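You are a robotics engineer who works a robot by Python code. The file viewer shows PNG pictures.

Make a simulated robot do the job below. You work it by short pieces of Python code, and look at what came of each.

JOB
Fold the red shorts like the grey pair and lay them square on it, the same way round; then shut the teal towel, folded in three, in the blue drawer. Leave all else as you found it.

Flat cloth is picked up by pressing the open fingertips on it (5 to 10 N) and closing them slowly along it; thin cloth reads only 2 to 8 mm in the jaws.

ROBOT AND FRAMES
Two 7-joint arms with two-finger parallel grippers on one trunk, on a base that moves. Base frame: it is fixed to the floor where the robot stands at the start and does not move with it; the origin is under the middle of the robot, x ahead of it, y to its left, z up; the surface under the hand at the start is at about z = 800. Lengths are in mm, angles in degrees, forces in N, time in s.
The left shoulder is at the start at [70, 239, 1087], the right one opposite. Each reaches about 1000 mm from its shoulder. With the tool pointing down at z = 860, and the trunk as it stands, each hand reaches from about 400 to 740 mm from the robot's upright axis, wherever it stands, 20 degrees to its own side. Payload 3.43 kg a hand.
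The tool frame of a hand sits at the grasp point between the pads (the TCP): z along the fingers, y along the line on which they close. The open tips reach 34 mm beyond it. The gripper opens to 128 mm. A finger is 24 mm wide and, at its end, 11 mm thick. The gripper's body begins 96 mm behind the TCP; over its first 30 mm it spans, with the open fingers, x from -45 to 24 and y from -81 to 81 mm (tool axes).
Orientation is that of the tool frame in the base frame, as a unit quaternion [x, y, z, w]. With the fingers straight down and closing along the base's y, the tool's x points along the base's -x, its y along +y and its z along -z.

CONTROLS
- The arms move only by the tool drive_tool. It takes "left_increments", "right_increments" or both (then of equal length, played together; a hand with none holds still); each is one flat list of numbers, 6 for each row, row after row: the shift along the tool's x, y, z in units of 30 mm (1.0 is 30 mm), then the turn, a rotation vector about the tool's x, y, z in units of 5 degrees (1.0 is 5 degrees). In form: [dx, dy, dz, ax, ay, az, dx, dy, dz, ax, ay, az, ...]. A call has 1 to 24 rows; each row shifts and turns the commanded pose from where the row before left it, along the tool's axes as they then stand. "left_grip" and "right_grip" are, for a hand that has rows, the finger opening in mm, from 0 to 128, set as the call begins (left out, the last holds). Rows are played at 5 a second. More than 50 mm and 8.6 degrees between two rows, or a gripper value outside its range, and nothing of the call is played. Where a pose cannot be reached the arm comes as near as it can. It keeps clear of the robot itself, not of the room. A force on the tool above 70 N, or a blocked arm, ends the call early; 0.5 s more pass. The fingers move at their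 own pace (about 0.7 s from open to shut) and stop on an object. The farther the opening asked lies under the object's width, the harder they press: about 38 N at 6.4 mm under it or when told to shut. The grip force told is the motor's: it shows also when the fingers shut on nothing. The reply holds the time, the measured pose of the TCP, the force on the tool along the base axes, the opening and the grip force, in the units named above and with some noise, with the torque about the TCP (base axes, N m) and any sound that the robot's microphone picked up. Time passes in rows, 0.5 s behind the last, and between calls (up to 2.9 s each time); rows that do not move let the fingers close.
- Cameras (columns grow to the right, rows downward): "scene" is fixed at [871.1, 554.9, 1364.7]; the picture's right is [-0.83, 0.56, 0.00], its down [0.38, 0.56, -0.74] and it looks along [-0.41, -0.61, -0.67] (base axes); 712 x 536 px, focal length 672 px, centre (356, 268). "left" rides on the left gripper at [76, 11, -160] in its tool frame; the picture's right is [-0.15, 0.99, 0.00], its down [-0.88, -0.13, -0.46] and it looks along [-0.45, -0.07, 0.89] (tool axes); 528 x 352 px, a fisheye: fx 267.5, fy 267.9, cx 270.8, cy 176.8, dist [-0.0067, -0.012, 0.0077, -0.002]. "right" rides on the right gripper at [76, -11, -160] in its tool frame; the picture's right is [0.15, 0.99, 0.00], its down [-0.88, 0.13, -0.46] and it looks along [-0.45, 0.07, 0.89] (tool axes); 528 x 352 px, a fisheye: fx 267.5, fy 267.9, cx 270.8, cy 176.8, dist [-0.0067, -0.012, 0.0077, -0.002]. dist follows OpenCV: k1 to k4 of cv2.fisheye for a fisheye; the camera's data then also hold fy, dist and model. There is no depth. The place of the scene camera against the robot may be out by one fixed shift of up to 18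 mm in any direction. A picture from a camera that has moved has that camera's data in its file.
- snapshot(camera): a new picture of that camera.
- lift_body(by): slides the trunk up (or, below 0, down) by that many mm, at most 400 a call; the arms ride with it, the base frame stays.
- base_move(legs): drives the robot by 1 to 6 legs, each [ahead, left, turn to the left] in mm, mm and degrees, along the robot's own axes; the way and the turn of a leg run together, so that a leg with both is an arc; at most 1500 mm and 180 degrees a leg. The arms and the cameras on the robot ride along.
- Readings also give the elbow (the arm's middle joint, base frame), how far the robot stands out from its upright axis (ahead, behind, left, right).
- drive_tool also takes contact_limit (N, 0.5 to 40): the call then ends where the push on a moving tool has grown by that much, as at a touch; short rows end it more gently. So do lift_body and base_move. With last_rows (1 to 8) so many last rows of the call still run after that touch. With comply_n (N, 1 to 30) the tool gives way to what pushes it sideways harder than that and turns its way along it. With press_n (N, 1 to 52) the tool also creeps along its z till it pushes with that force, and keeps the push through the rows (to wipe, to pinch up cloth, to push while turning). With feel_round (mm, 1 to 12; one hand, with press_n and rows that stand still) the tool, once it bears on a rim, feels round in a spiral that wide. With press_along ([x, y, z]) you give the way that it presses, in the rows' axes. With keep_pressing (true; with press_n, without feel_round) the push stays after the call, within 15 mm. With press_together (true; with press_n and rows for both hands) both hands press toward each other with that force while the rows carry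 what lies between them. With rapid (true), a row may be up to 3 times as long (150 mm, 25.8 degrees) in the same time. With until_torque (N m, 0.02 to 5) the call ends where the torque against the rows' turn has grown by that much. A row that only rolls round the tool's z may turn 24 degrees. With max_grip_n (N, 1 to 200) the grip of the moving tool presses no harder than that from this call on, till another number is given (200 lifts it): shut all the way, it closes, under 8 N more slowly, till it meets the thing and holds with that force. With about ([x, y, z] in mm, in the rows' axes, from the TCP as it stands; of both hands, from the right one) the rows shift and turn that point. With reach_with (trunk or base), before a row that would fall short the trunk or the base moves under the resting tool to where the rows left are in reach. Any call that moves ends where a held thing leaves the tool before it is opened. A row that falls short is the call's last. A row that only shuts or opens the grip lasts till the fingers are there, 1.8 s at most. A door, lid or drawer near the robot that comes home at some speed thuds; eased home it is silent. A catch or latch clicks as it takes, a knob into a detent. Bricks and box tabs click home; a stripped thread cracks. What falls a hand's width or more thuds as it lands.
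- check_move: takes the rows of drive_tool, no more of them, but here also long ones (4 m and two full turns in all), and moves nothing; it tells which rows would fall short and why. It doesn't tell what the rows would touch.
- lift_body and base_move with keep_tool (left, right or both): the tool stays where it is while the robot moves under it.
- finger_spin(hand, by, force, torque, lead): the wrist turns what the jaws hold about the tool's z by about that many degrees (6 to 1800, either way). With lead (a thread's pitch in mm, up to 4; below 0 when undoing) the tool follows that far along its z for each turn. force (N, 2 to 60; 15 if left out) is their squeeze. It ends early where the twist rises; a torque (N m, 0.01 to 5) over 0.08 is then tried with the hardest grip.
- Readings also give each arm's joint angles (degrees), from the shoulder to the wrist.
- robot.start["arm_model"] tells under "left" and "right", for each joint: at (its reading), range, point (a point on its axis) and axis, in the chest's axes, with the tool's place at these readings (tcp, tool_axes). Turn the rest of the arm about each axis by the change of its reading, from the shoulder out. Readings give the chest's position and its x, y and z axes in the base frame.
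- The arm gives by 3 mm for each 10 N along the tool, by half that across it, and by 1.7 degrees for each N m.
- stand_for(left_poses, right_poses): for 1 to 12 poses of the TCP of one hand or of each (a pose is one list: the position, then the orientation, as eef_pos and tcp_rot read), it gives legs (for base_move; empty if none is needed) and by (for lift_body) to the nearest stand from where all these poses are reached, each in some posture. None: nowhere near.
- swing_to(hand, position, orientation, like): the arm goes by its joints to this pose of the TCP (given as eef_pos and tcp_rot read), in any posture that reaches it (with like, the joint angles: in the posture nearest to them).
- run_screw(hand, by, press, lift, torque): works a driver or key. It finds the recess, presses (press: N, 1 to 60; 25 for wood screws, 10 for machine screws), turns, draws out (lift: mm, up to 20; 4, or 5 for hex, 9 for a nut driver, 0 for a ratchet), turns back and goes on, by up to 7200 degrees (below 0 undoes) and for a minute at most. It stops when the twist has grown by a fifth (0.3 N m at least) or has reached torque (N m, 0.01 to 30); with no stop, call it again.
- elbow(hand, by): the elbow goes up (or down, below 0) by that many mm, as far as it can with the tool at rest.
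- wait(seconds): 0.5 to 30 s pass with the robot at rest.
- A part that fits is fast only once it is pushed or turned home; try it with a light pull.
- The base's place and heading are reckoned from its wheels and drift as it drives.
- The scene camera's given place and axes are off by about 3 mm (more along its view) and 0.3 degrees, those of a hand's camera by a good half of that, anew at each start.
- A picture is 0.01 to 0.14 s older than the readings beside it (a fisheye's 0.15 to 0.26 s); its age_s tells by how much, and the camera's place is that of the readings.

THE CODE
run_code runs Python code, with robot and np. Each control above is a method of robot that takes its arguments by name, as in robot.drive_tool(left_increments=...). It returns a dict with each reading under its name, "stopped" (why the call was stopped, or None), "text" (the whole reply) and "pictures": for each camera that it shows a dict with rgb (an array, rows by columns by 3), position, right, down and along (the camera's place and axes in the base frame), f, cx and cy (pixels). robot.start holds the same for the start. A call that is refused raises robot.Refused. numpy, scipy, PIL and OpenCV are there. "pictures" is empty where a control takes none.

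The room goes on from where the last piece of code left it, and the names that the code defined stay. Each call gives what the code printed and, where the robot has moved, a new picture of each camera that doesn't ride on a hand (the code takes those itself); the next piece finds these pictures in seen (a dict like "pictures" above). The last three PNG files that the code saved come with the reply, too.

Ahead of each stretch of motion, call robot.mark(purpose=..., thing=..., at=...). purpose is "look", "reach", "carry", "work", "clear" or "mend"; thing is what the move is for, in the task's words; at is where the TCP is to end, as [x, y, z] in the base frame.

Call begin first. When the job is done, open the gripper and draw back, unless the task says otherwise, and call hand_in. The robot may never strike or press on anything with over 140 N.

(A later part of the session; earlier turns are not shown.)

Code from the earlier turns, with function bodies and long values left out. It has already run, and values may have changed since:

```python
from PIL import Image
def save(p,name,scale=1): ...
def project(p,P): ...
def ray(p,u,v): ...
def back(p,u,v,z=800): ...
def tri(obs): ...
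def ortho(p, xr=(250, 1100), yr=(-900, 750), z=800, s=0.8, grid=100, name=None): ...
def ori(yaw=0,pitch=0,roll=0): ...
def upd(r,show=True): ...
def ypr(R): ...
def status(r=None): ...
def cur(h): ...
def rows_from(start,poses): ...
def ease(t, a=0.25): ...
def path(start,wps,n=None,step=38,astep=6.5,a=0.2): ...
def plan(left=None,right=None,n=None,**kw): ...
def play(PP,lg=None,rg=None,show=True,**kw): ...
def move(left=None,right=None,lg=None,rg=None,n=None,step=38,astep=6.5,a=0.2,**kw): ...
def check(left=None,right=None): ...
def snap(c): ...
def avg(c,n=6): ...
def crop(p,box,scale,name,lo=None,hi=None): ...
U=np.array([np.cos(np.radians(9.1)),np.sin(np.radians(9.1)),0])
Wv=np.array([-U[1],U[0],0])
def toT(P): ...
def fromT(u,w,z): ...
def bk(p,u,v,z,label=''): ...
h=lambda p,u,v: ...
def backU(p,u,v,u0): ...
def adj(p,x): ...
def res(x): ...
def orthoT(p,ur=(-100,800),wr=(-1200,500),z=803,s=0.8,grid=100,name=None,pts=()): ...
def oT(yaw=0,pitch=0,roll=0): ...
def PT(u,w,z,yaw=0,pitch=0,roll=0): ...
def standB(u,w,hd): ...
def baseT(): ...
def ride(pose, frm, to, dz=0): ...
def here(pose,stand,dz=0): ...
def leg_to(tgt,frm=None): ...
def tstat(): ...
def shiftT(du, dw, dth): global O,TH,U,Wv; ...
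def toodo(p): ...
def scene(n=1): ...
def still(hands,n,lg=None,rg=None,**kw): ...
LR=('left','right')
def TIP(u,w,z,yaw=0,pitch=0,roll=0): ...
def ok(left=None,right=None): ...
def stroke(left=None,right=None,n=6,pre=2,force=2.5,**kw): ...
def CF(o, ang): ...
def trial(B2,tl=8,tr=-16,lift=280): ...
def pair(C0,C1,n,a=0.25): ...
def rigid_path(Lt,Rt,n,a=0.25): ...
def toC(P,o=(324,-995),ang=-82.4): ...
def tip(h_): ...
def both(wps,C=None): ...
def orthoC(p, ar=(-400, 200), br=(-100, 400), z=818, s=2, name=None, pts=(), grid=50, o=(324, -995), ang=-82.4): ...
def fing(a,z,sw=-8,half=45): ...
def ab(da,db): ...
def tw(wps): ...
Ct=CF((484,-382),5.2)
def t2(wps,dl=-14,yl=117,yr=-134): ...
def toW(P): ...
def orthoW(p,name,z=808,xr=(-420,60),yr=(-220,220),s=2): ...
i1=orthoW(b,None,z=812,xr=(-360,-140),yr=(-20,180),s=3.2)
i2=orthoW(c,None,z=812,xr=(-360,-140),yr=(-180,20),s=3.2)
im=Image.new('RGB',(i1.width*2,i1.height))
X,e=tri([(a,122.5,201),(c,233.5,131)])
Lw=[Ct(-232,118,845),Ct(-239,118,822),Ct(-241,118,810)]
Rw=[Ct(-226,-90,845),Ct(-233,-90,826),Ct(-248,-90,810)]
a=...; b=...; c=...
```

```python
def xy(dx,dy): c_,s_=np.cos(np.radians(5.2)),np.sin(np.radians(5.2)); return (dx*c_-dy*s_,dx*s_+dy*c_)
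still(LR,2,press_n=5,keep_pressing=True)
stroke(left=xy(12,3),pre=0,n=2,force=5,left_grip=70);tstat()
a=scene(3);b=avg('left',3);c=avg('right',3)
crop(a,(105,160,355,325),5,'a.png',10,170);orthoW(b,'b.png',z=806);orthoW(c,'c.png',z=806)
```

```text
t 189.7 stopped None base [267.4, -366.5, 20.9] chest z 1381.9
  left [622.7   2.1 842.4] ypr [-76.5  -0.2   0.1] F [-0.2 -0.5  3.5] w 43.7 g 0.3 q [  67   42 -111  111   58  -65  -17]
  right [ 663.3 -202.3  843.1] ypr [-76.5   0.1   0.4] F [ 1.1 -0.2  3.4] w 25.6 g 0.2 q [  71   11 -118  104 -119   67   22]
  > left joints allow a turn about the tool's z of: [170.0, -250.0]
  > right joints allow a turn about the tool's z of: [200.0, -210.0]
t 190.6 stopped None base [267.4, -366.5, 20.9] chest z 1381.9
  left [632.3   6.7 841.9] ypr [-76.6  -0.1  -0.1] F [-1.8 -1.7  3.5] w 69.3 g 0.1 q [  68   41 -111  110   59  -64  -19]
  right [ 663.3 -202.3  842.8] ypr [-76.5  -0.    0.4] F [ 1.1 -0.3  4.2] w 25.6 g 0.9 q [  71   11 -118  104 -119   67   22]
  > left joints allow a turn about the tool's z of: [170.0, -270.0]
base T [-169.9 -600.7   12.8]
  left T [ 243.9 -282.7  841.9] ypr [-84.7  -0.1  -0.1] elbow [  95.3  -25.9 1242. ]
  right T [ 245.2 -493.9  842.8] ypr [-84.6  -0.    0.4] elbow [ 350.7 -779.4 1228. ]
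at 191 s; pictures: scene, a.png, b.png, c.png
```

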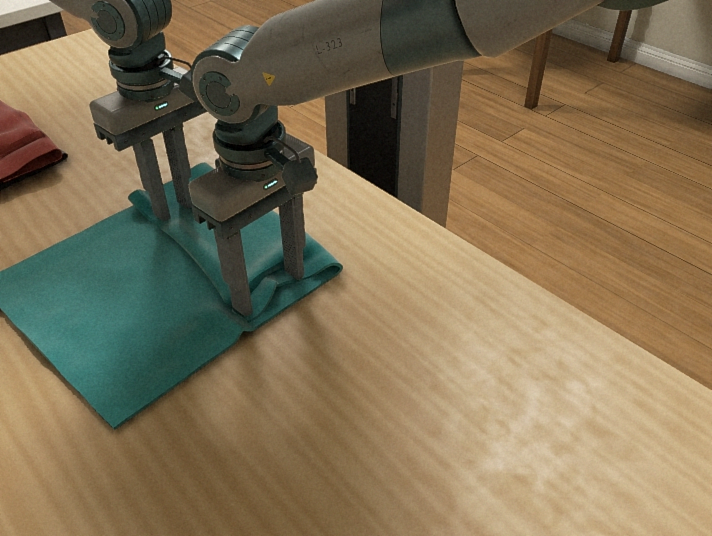

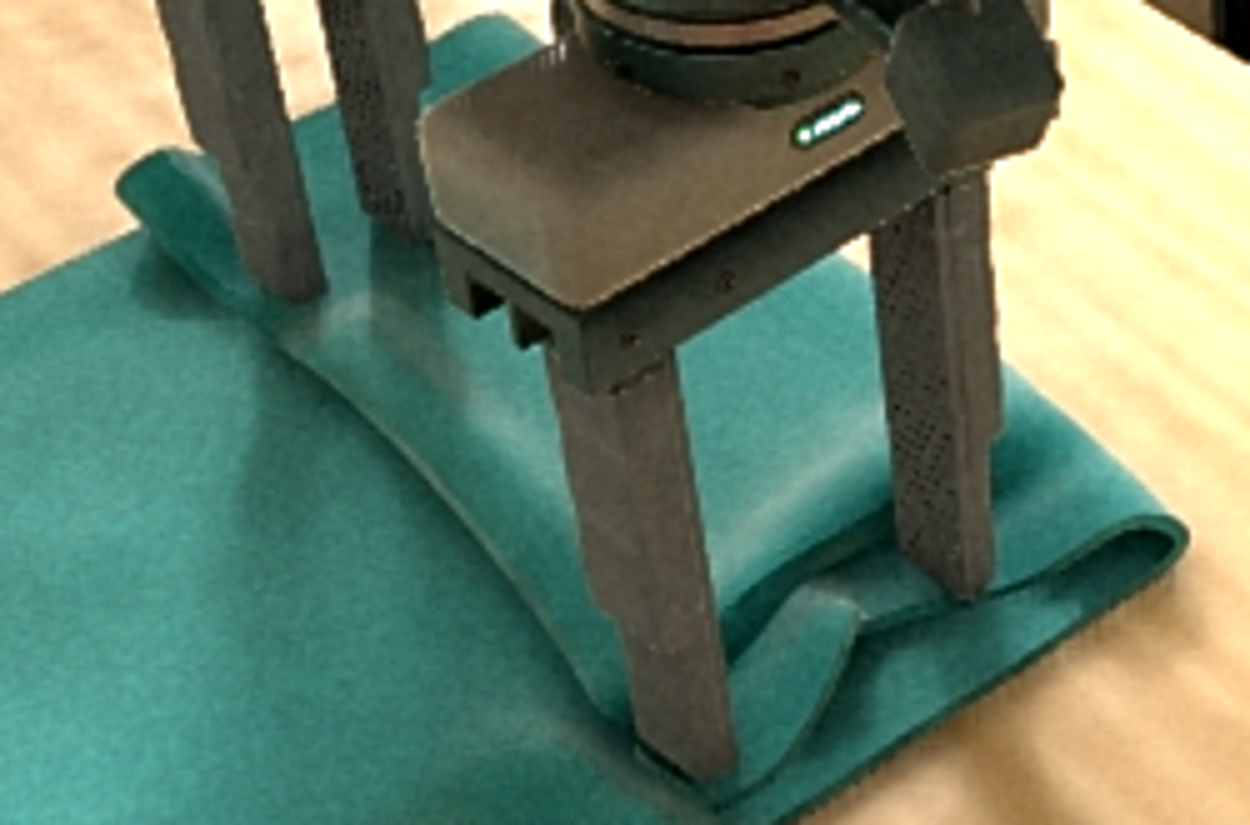

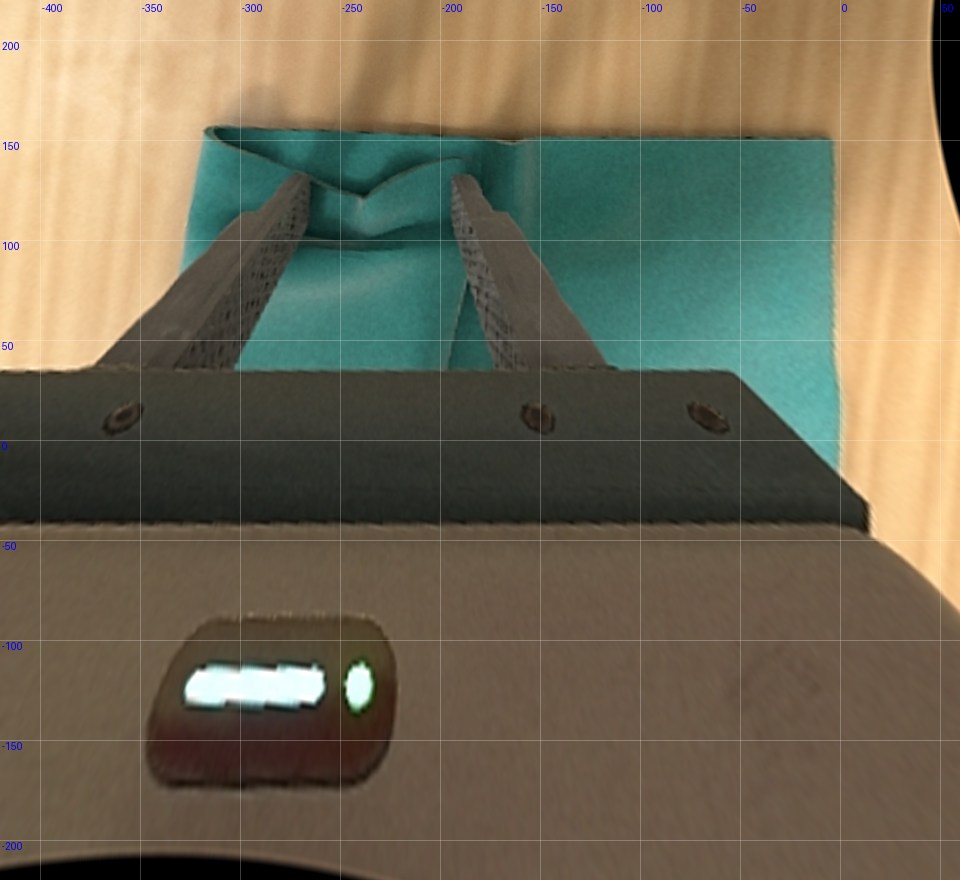

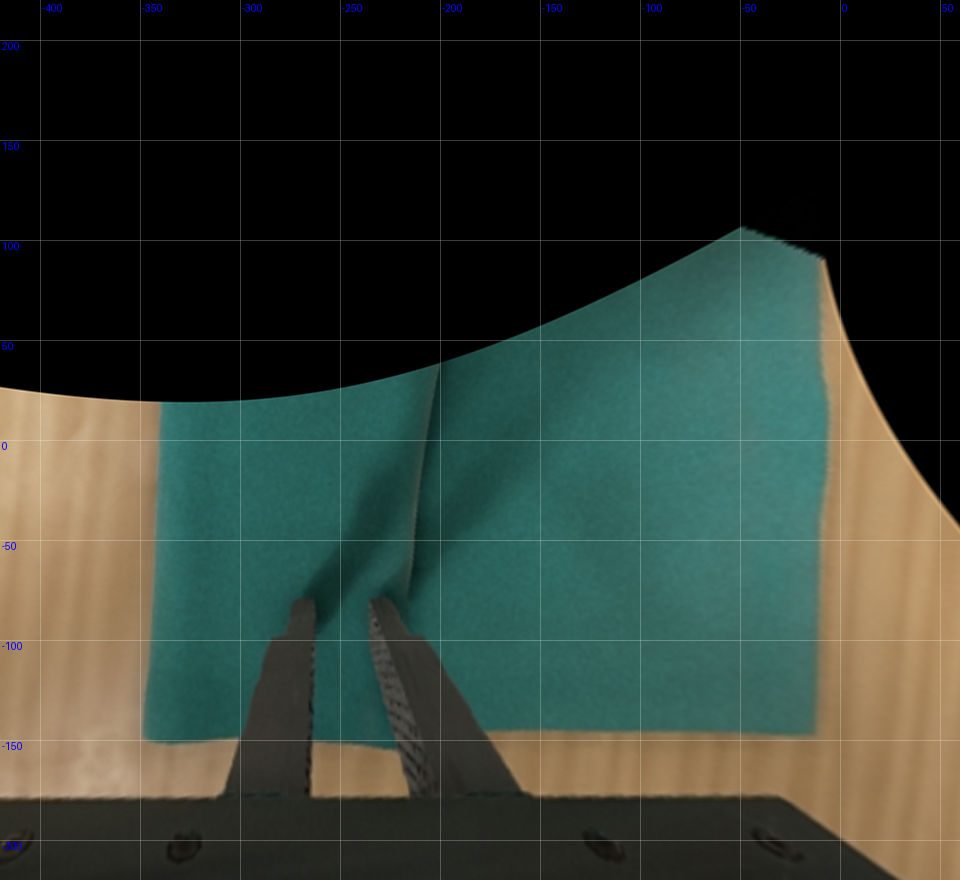

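```python
def rel(h_,pts):
    p,R=cur(h_); return [(p+xy(dx,dy)[0]*U+xy(dx,dy)[1]*Wv+np.array([0,0,dz]),R) for dx,dy,dz in pts]
n=9;fr=ease(np.arange(1,n+1)/n,0.25)
PP={'left':rel('left',[(0,0,3.2)]*2+[(12*f,19*f,3.2) for f in fr]),'right':rel('right',[(0,0,3.4)]*2+[(42*f,4*f,3.4) for f in fr])}
play(PP);tstat()
a=scene(3);b=avg('left',3);c=avg('right',3)
crop(a,(105,160,355,345),5,'a.png',10,170);orthoW(b,'b.png',z=806);orthoW(c,'c.png',z=806)
```

```text
t 193.3 stopped None base [267.4, -366.5, 20.9] chest z 1381.9
  left [640.8  28.9 844. ] ypr [-76.5  -0.2   0. ] F [-0.2 -1.2  0. ] w 69.7 g 0.0 q [  69   43 -111  108   61  -63  -22]
  right [ 702.3 -188.9  844.6] ypr [-76.5   0.1   0.2] F [-1.4 -0.5  1. ] w 25.4 g 0.1 q [  72   11 -116   99 -115   65   14]
  > left joints allow a turn about the tool's z of: [160.0, -270.0]
  > right joints allow a turn about the tool's z of: [200.0, -190.0]
base T [-169.9 -600.7   12.8]
  left T [ 255.5 -261.9  844. ] ypr [-84.6  -0.2   0. ] elbow [  89.3  -18.9 1249. ]
  right T [ 285.7 -486.2  844.6] ypr [-84.6   0.1   0.2] elbow [ 354.7 -779.9 1236. ]
at 193 s; pictures: scene, a.png, b.png, c.png
```

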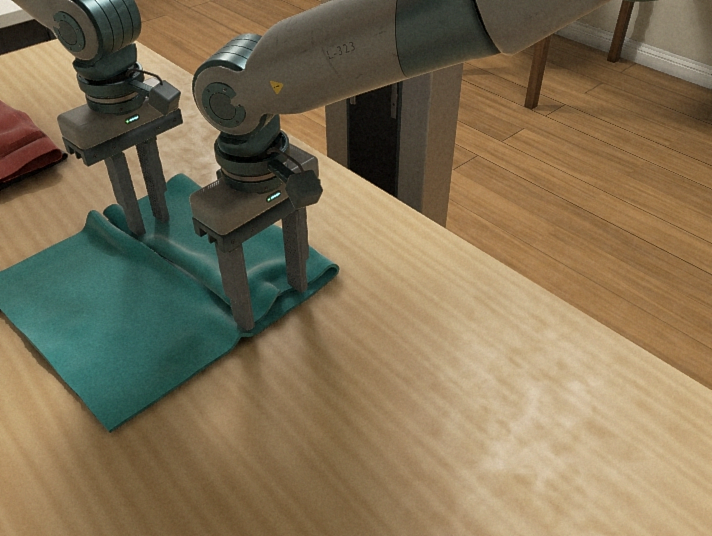

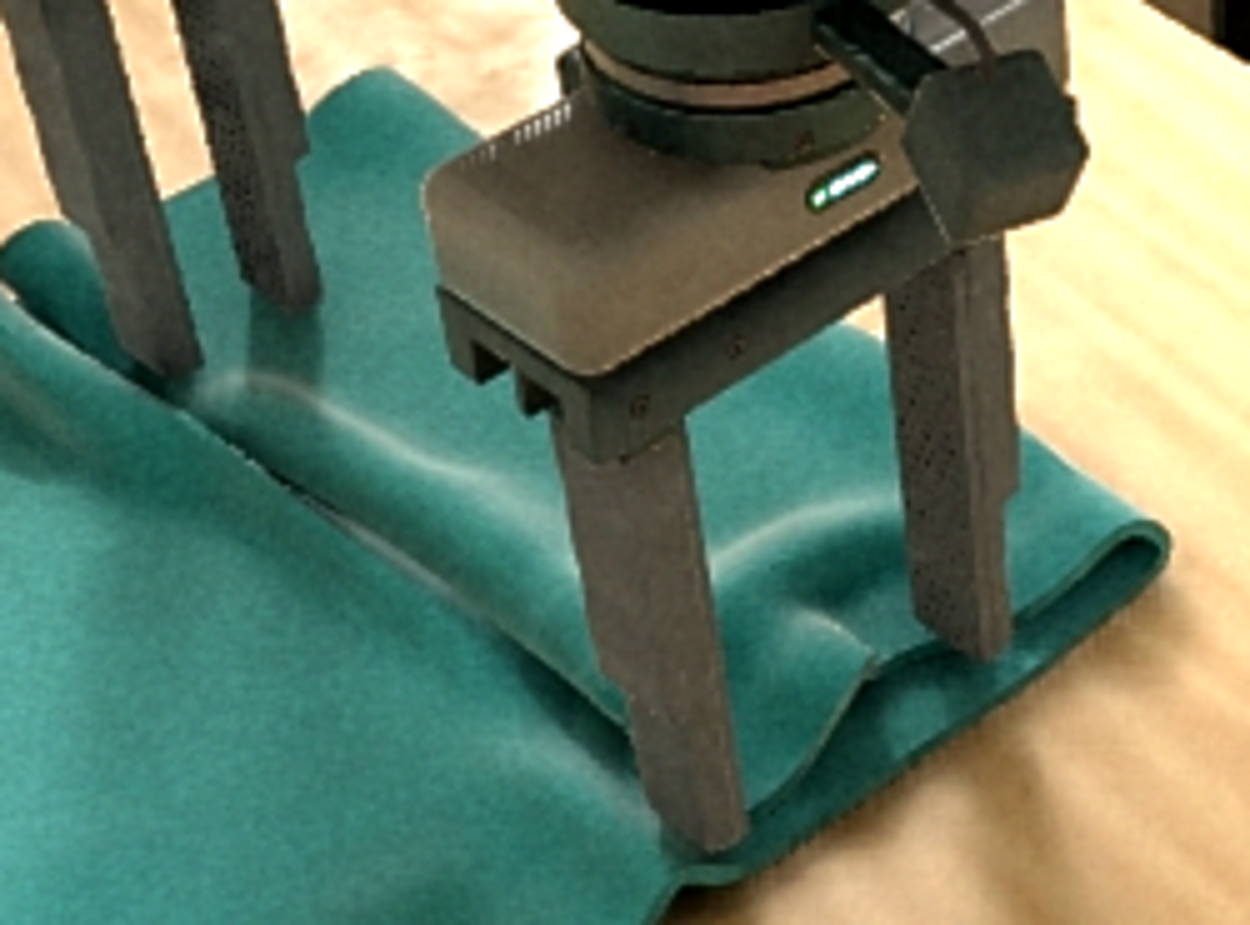

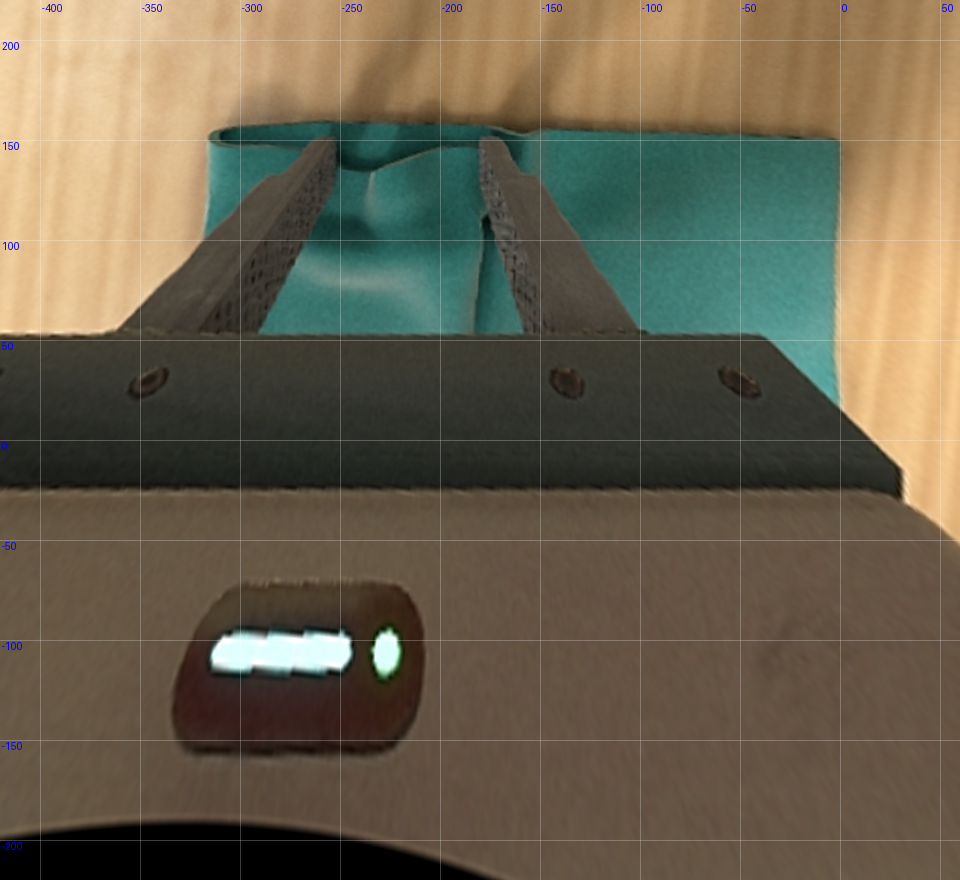

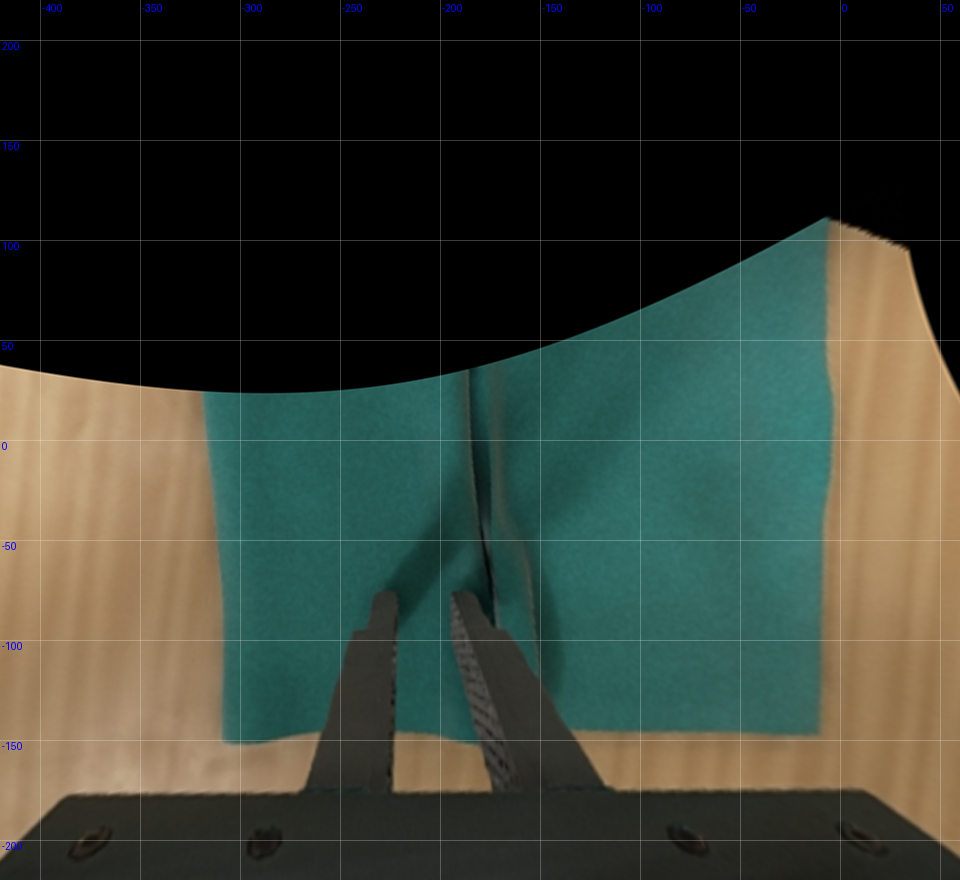

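```python
robot.mark(purpose='reach',thing='teal towel, far end',at=list(Ct(-25,-129,804)[0]))
Lw=[Ct(-205,140,850),Ct(-110,135,885),Ct(-35,131,860),Ct(-24,131,813)];Rw=[Ct(-198,-88,850),Ct(-110,-112,885),Ct(-38,-129,860),Ct(-28,-129,813)]
if ok(Lw,Rw):
    PP=plan(Lw,Rw,step=32);k=4
    play({h_:v[:k] for h_,v in PP.items()},show=False)
    a=scene(2);b=avg('left',2);c=avg('right',2)
    play({h_:v[k:] for h_,v in PP.items()},lg=31,rg=31);tstat()
    a2=scene(2);b2=avg('left',3);c2=avg('right',3)
    orthoW(b2,'b.png',z=804,xr=(-350,60));orthoW(c2,'c.png',z=804,xr=(-350,60));save(b,'l.png',2)
```

```text
every row is in reach
t 198.2 stopped None base [267.4, -366.5, 20.9] chest z 1382.0
  left [829.9  63.3 846.7] ypr [-76.6   0.1  -0.1] F [-0.2 -0.3  0.3] w 30.7 g 0.0 q [  71   26 -105   68   81  -63  -50]
  right [ 886.3 -189.8  847.8] ypr [-76.5  -0.1  -0.2] F [-0.3 -0.3 -0.3] w 30.7 g 0.2 q [  73   13 -111   71  -99   62  -20]
  > left joints allow a turn about the tool's z of: [120.0, -230.0]
  > right joints allow a turn about the tool's z of: [190.0, -150.0]
base T [-169.9 -600.7   12.8]
  left T [ 447.6 -254.5  846.7] ypr [-84.7   0.1  -0.1] elbow [ 179.8 -113.6 1245. ]
  right T [ 467.7 -513.   847.8] ypr [-84.6  -0.1  -0.2] elbow [ 359.9 -792.8 1250. ]
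at 198 s; pictures: scene, b.png, c.png, l.png
```

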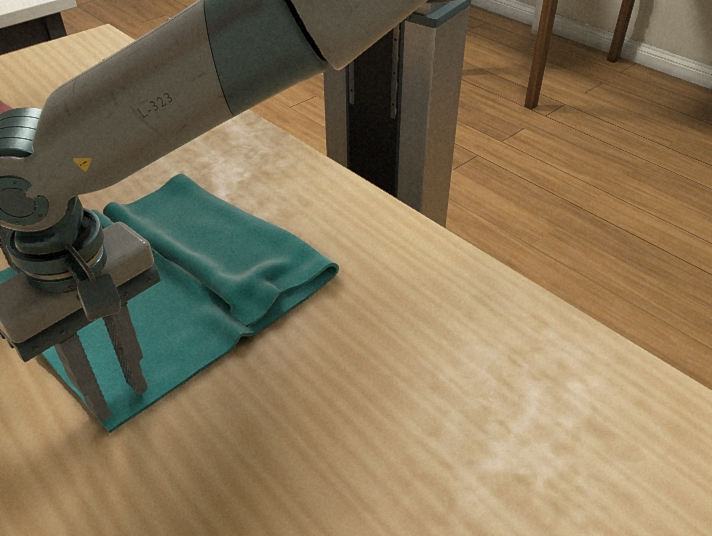

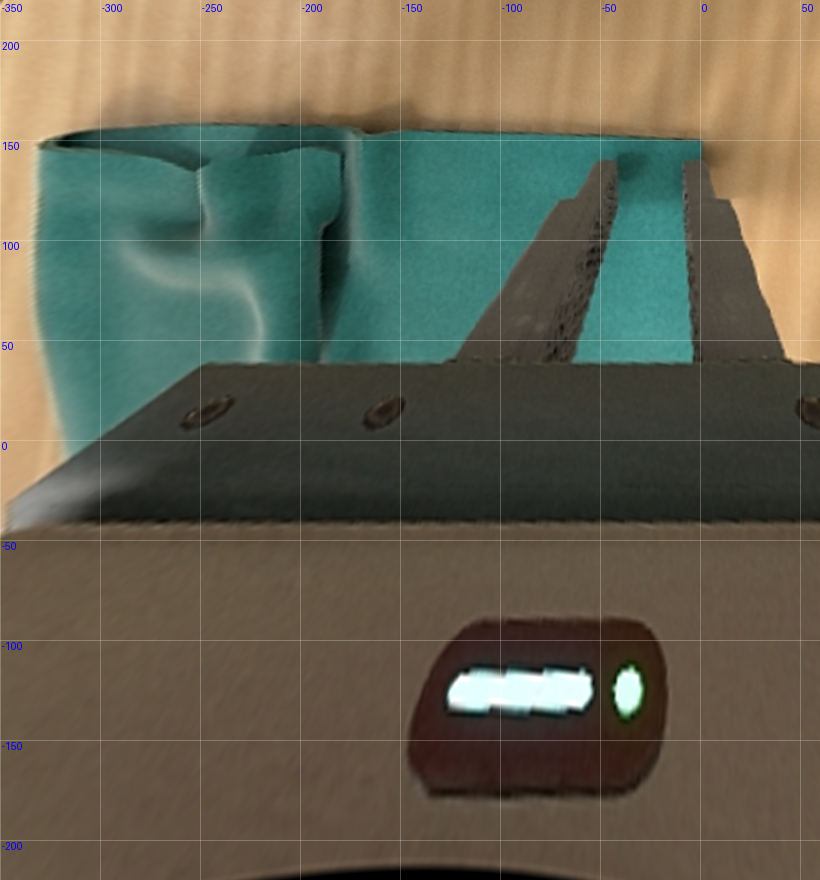

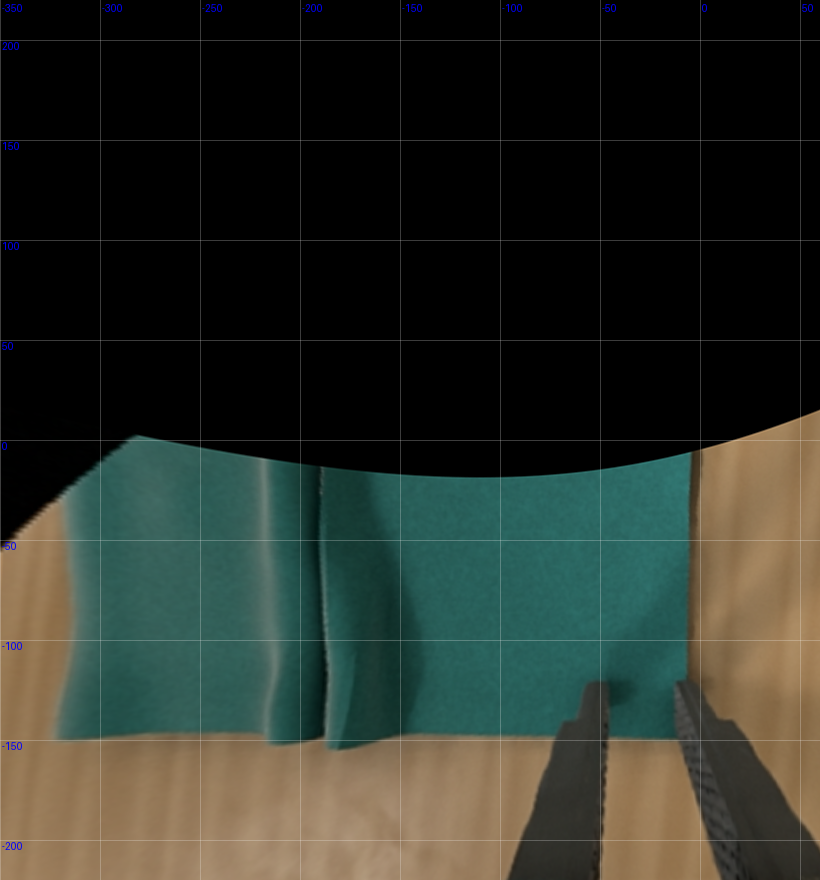

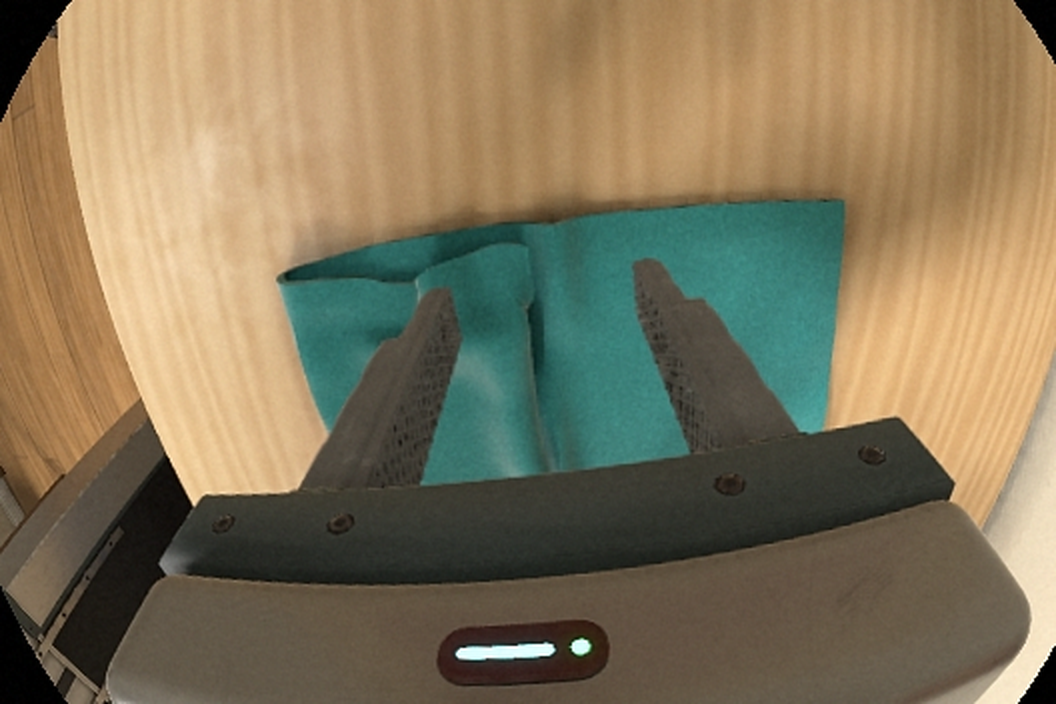

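```python
print(status()); print(tstat())
p=scene(3)
save(p,'s.png',1.5)
orthoW(p,'ow.png')
pl=snap('left'); pr=snap('right')
from PIL import Image
Image.fromarray(np.hstack([pl['rgb'],pr['rgb']])).resize((1584,528)).save('h.png')
```

```text
t 198.2 stopped None base [267.4, -366.5, 20.9] chest z 1382.0
  left [829.9  63.3 846.7] ypr [-76.6   0.1  -0.1] F [-0.2 -0.3  0.3] w 30.7 g 0.0 q [  71   26 -105   68   81  -63  -50]
  right [ 886.3 -189.8  847.8] ypr [-76.5  -0.1  -0.2] F [-0.3 -0.3 -0.3] w 30.7 g 0.2 q [  73   13 -111   71  -99   62  -20]
  > left joints allow a turn about the tool's z of: [120.0, -230.0]
  > right joints allow a turn about the tool's z of: [190.0, -150.0]
None
base T [-169.9 -600.7   12.8]
  left T [ 447.6 -254.5  846.7] ypr [-84.7   0.1  -0.1] elbow [ 179.8 -113.6 1245. ]
  right T [ 467.7 -513.   847.8] ypr [-84.6  -0.1  -0.2] elbow [ 359.9 -792.8 1250. ]
None
at 198 s; pictures: s.png, ow.png, h.png
```

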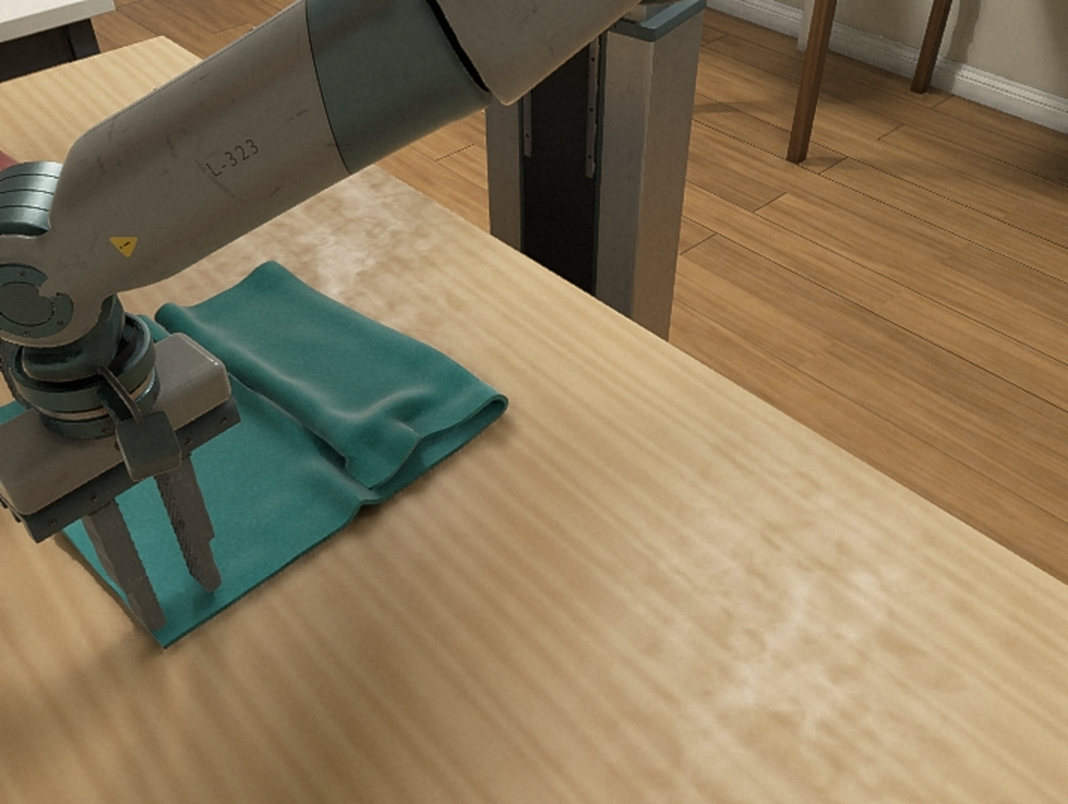

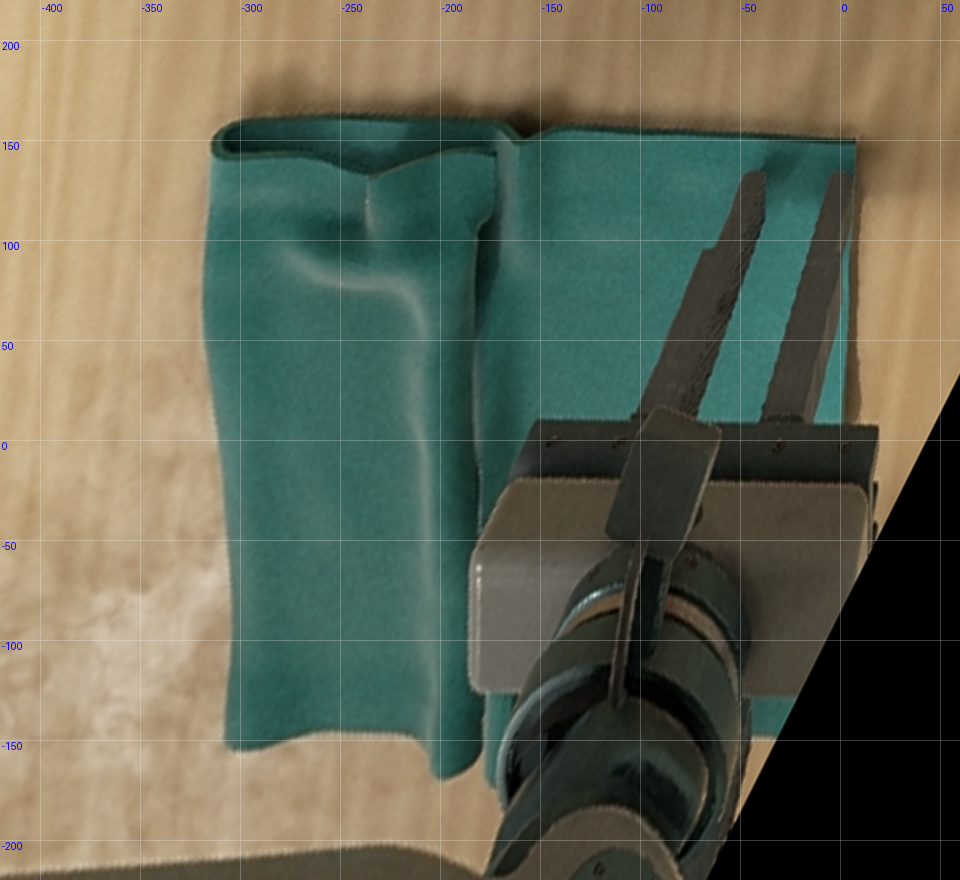

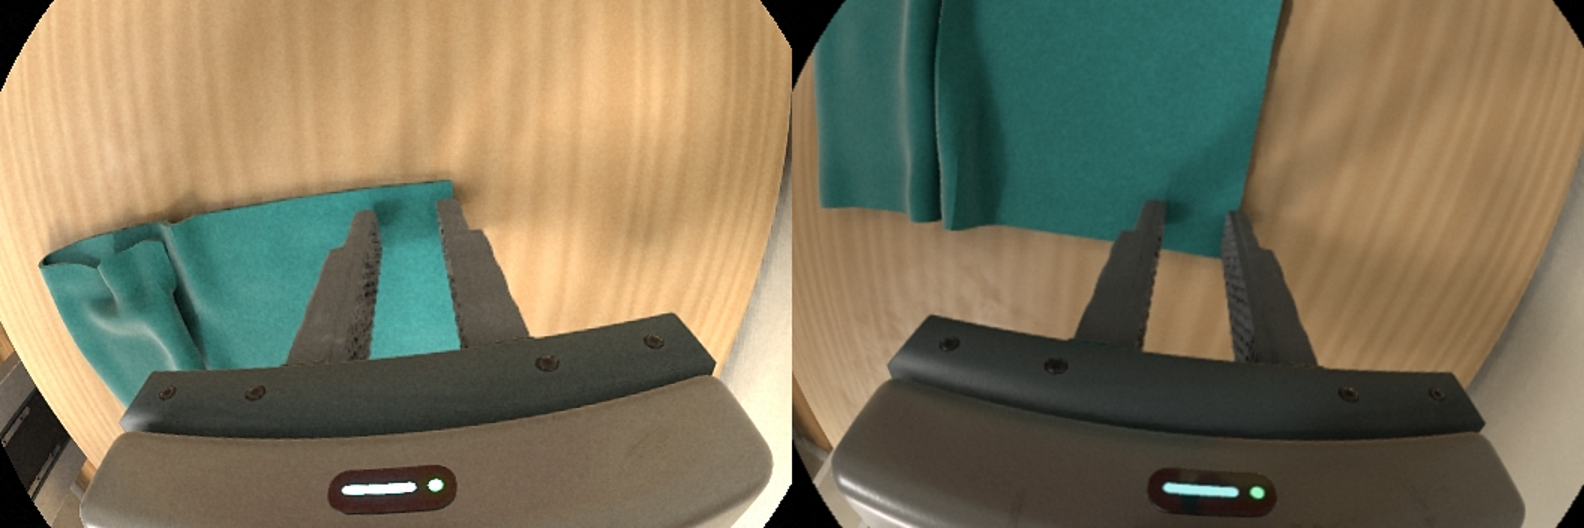

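```python
robot.mark(purpose='reach',thing='teal towel, far end',at=[float(x) for x in Ct(-24,131,803)[0]])
still(LR,6,press_n=7,keep_pressing=True)
still(LR,7,lg=0,rg=0,press_n=6,max_grip_n=38)
print(toW(tip('left')),toW(tip('right')))
```

```text
t 199.6 stopped None base [267.4, -366.5, 20.9] chest z 1382.3
  left [829.7  63.3 837.8] ypr [-76.6  -0.    0. ] F [-1.   0.4  5.9] w 30.7 g 0.1 q [  70   25 -104   67   81  -62  -51]
  right [ 886.1 -189.7  837.3] ypr [-76.5  -0.1  -0.2] F [-1.4 -1.7  7.7] w 30.7 g 0.0 q [  72   12 -111   69  -99   61  -21]
  > left joints allow a turn about the tool's z of: [120.0, -230.0]
  > right joints allow a turn about the tool's z of: [200.0, -150.0]
t 202.2 stopped None base [267.4, -366.5, 20.9] chest z 1382.0
  left [830.7  62.8 837.9] ypr [-76.7   0.2   0.1] F [-0.5 -0.4  6.6] w 0.0 g 29.8 q [  70   25 -104   67   81  -62  -51]
  right [ 886.3 -189.3  837.7] ypr [-76.5  -0.    0. ] F [0.  0.1 5.3] w 0.0 g 30.0 q [  72   12 -111   69  -99   61  -20]
  > left joints allow a turn about the tool's z of: [120.0, -230.0]
  > right joints allow a turn about the tool's z of: [200.0, -150.0]
[-24.  129.5 803.9] [ -28.  -128.5  803.7]
at 202 s; pictures: scene
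```

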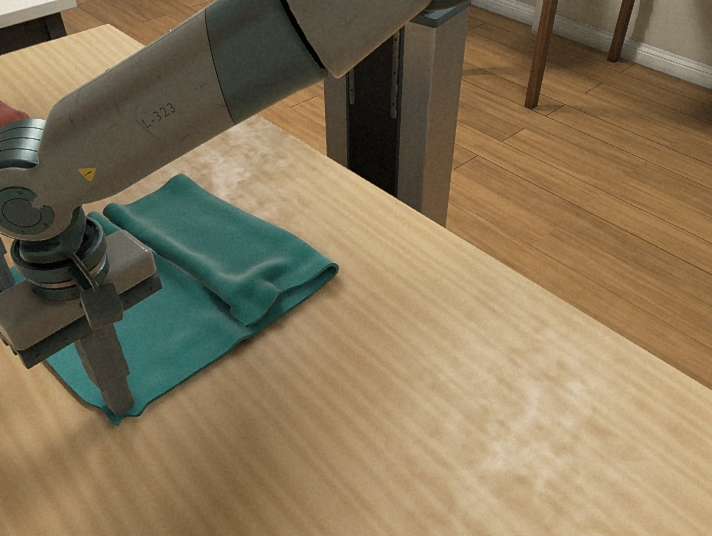

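```python
p=scene(3)
crop(p,(40,330,220,470),6,'s.png')
pl=avg('left',3); pr=avg('right',3)
a=Image.fromarray(pl['rgb'][90:230,190:350]).resize((800,700),Image.BICUBIC)
b=Image.fromarray(pr['rgb'][90:230,190:350]).resize((800,700),Image.BICUBIC)
Image.fromarray(np.hstack([np.array(a),np.array(b)])).save('h.png')
```

```text
at 202 s; pictures: s.png, h.png
```

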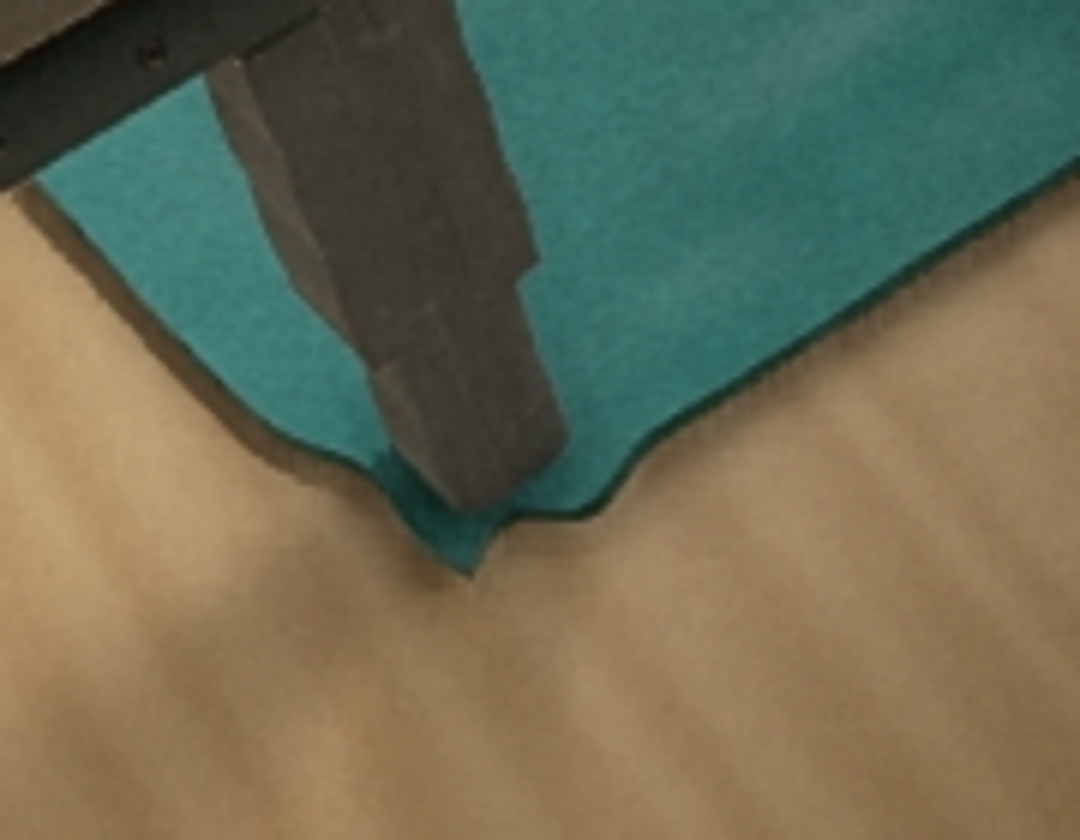

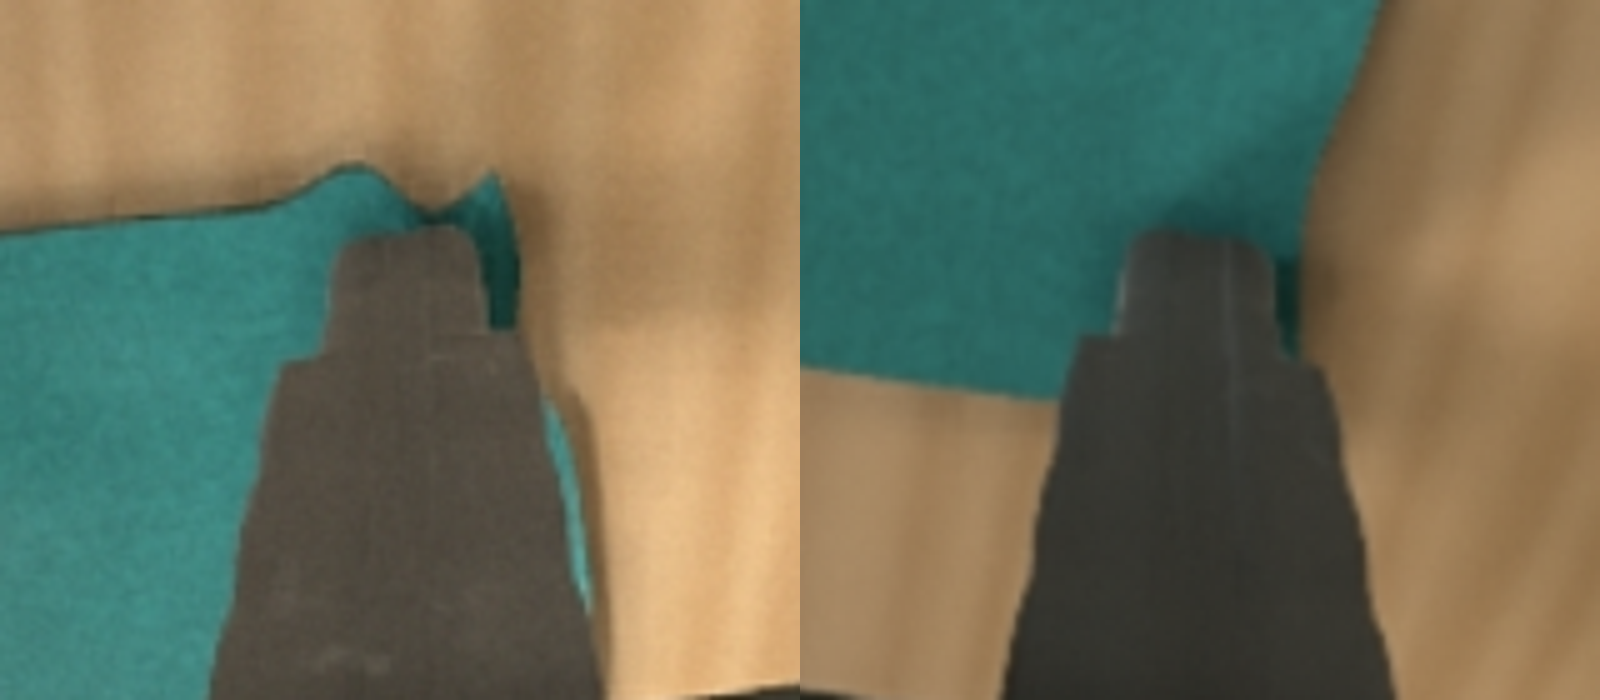

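```python
robot.mark(purpose='mend',thing='teal towel, far end: pinch again wider',at=[float(x) for x in Ct(-42,129,803)[0]])
move(left=[Ct(-26,129.5,815)],right=[Ct(-30,-128.5,815)],n=2)
move(left=[Ct(-41,128,813)],right=[Ct(-44,-128,813)],n=3,lg=47,rg=47)
p=scene(3)
crop(p,(20,300,240,470),5,'s.png')
pl=avg('left',3); pr=avg('right',3)
a=Image.fromarray(pl['rgb'][70:230,170:370]).resize((800,640),Image.BICUBIC)
b=Image.fromarray(pr['rgb'][70:230,170:370]).resize((800,640),Image.BICUBIC)
Image.fromarray(np.hstack([np.array(a),np.array(b)])).save('h.png')
```

```text
t 203.2 stopped stopped in row 2 (right hand): the held thing left the tool; the commanded pose is now the measured one base [267.4, -366.5, 20.9] chest z 1381.9
  left [827.3  63.2 846.3] ypr [-76.7   0.1  -0.1] F [-0.1 -0.2  0. ] w 0.0 g 29.9 q [  71   26 -104   69   81  -63  -50]
  right [ 883.6 -190.6  846.6] ypr [-77.    0.1  -0.1] F [-0.3 -0.6 -0.9] w 0.0 g 29.5 q [  73   13 -111   72  -99   62  -18]
  > left joints allow a turn about the tool's z of: [120.0, -230.0]
  > right joints allow a turn about the tool's z of: [190.0, -150.0]
  > stopped in row 2 (right hand): the held thing left the tool; the commanded pose is now the measured one
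t 204.4 stopped None base [267.4, -366.5, 20.9] chest z 1382.0
  left [814.3  57.5 847. ] ypr [-76.7   0.2  -0.1] F [-0.2 -0.2 -0.1] w 47.0 g 0.0 q [  71   27 -104   73   79  -63  -47]
  right [ 870.4 -192.5  847.3] ypr [-77.    0.1  -0.1] F [ 0.2 -0.2 -0.3] w 46.6 g 0.0 q [  74   14 -111   75 -100   62  -16]
  > left joints allow a turn about the tool's z of: [120.0, -220.0]
  > right joints allow a turn about the tool's z of: [190.0, -150.0]
at 204 s; pictures: scene, s.png, h.png
```

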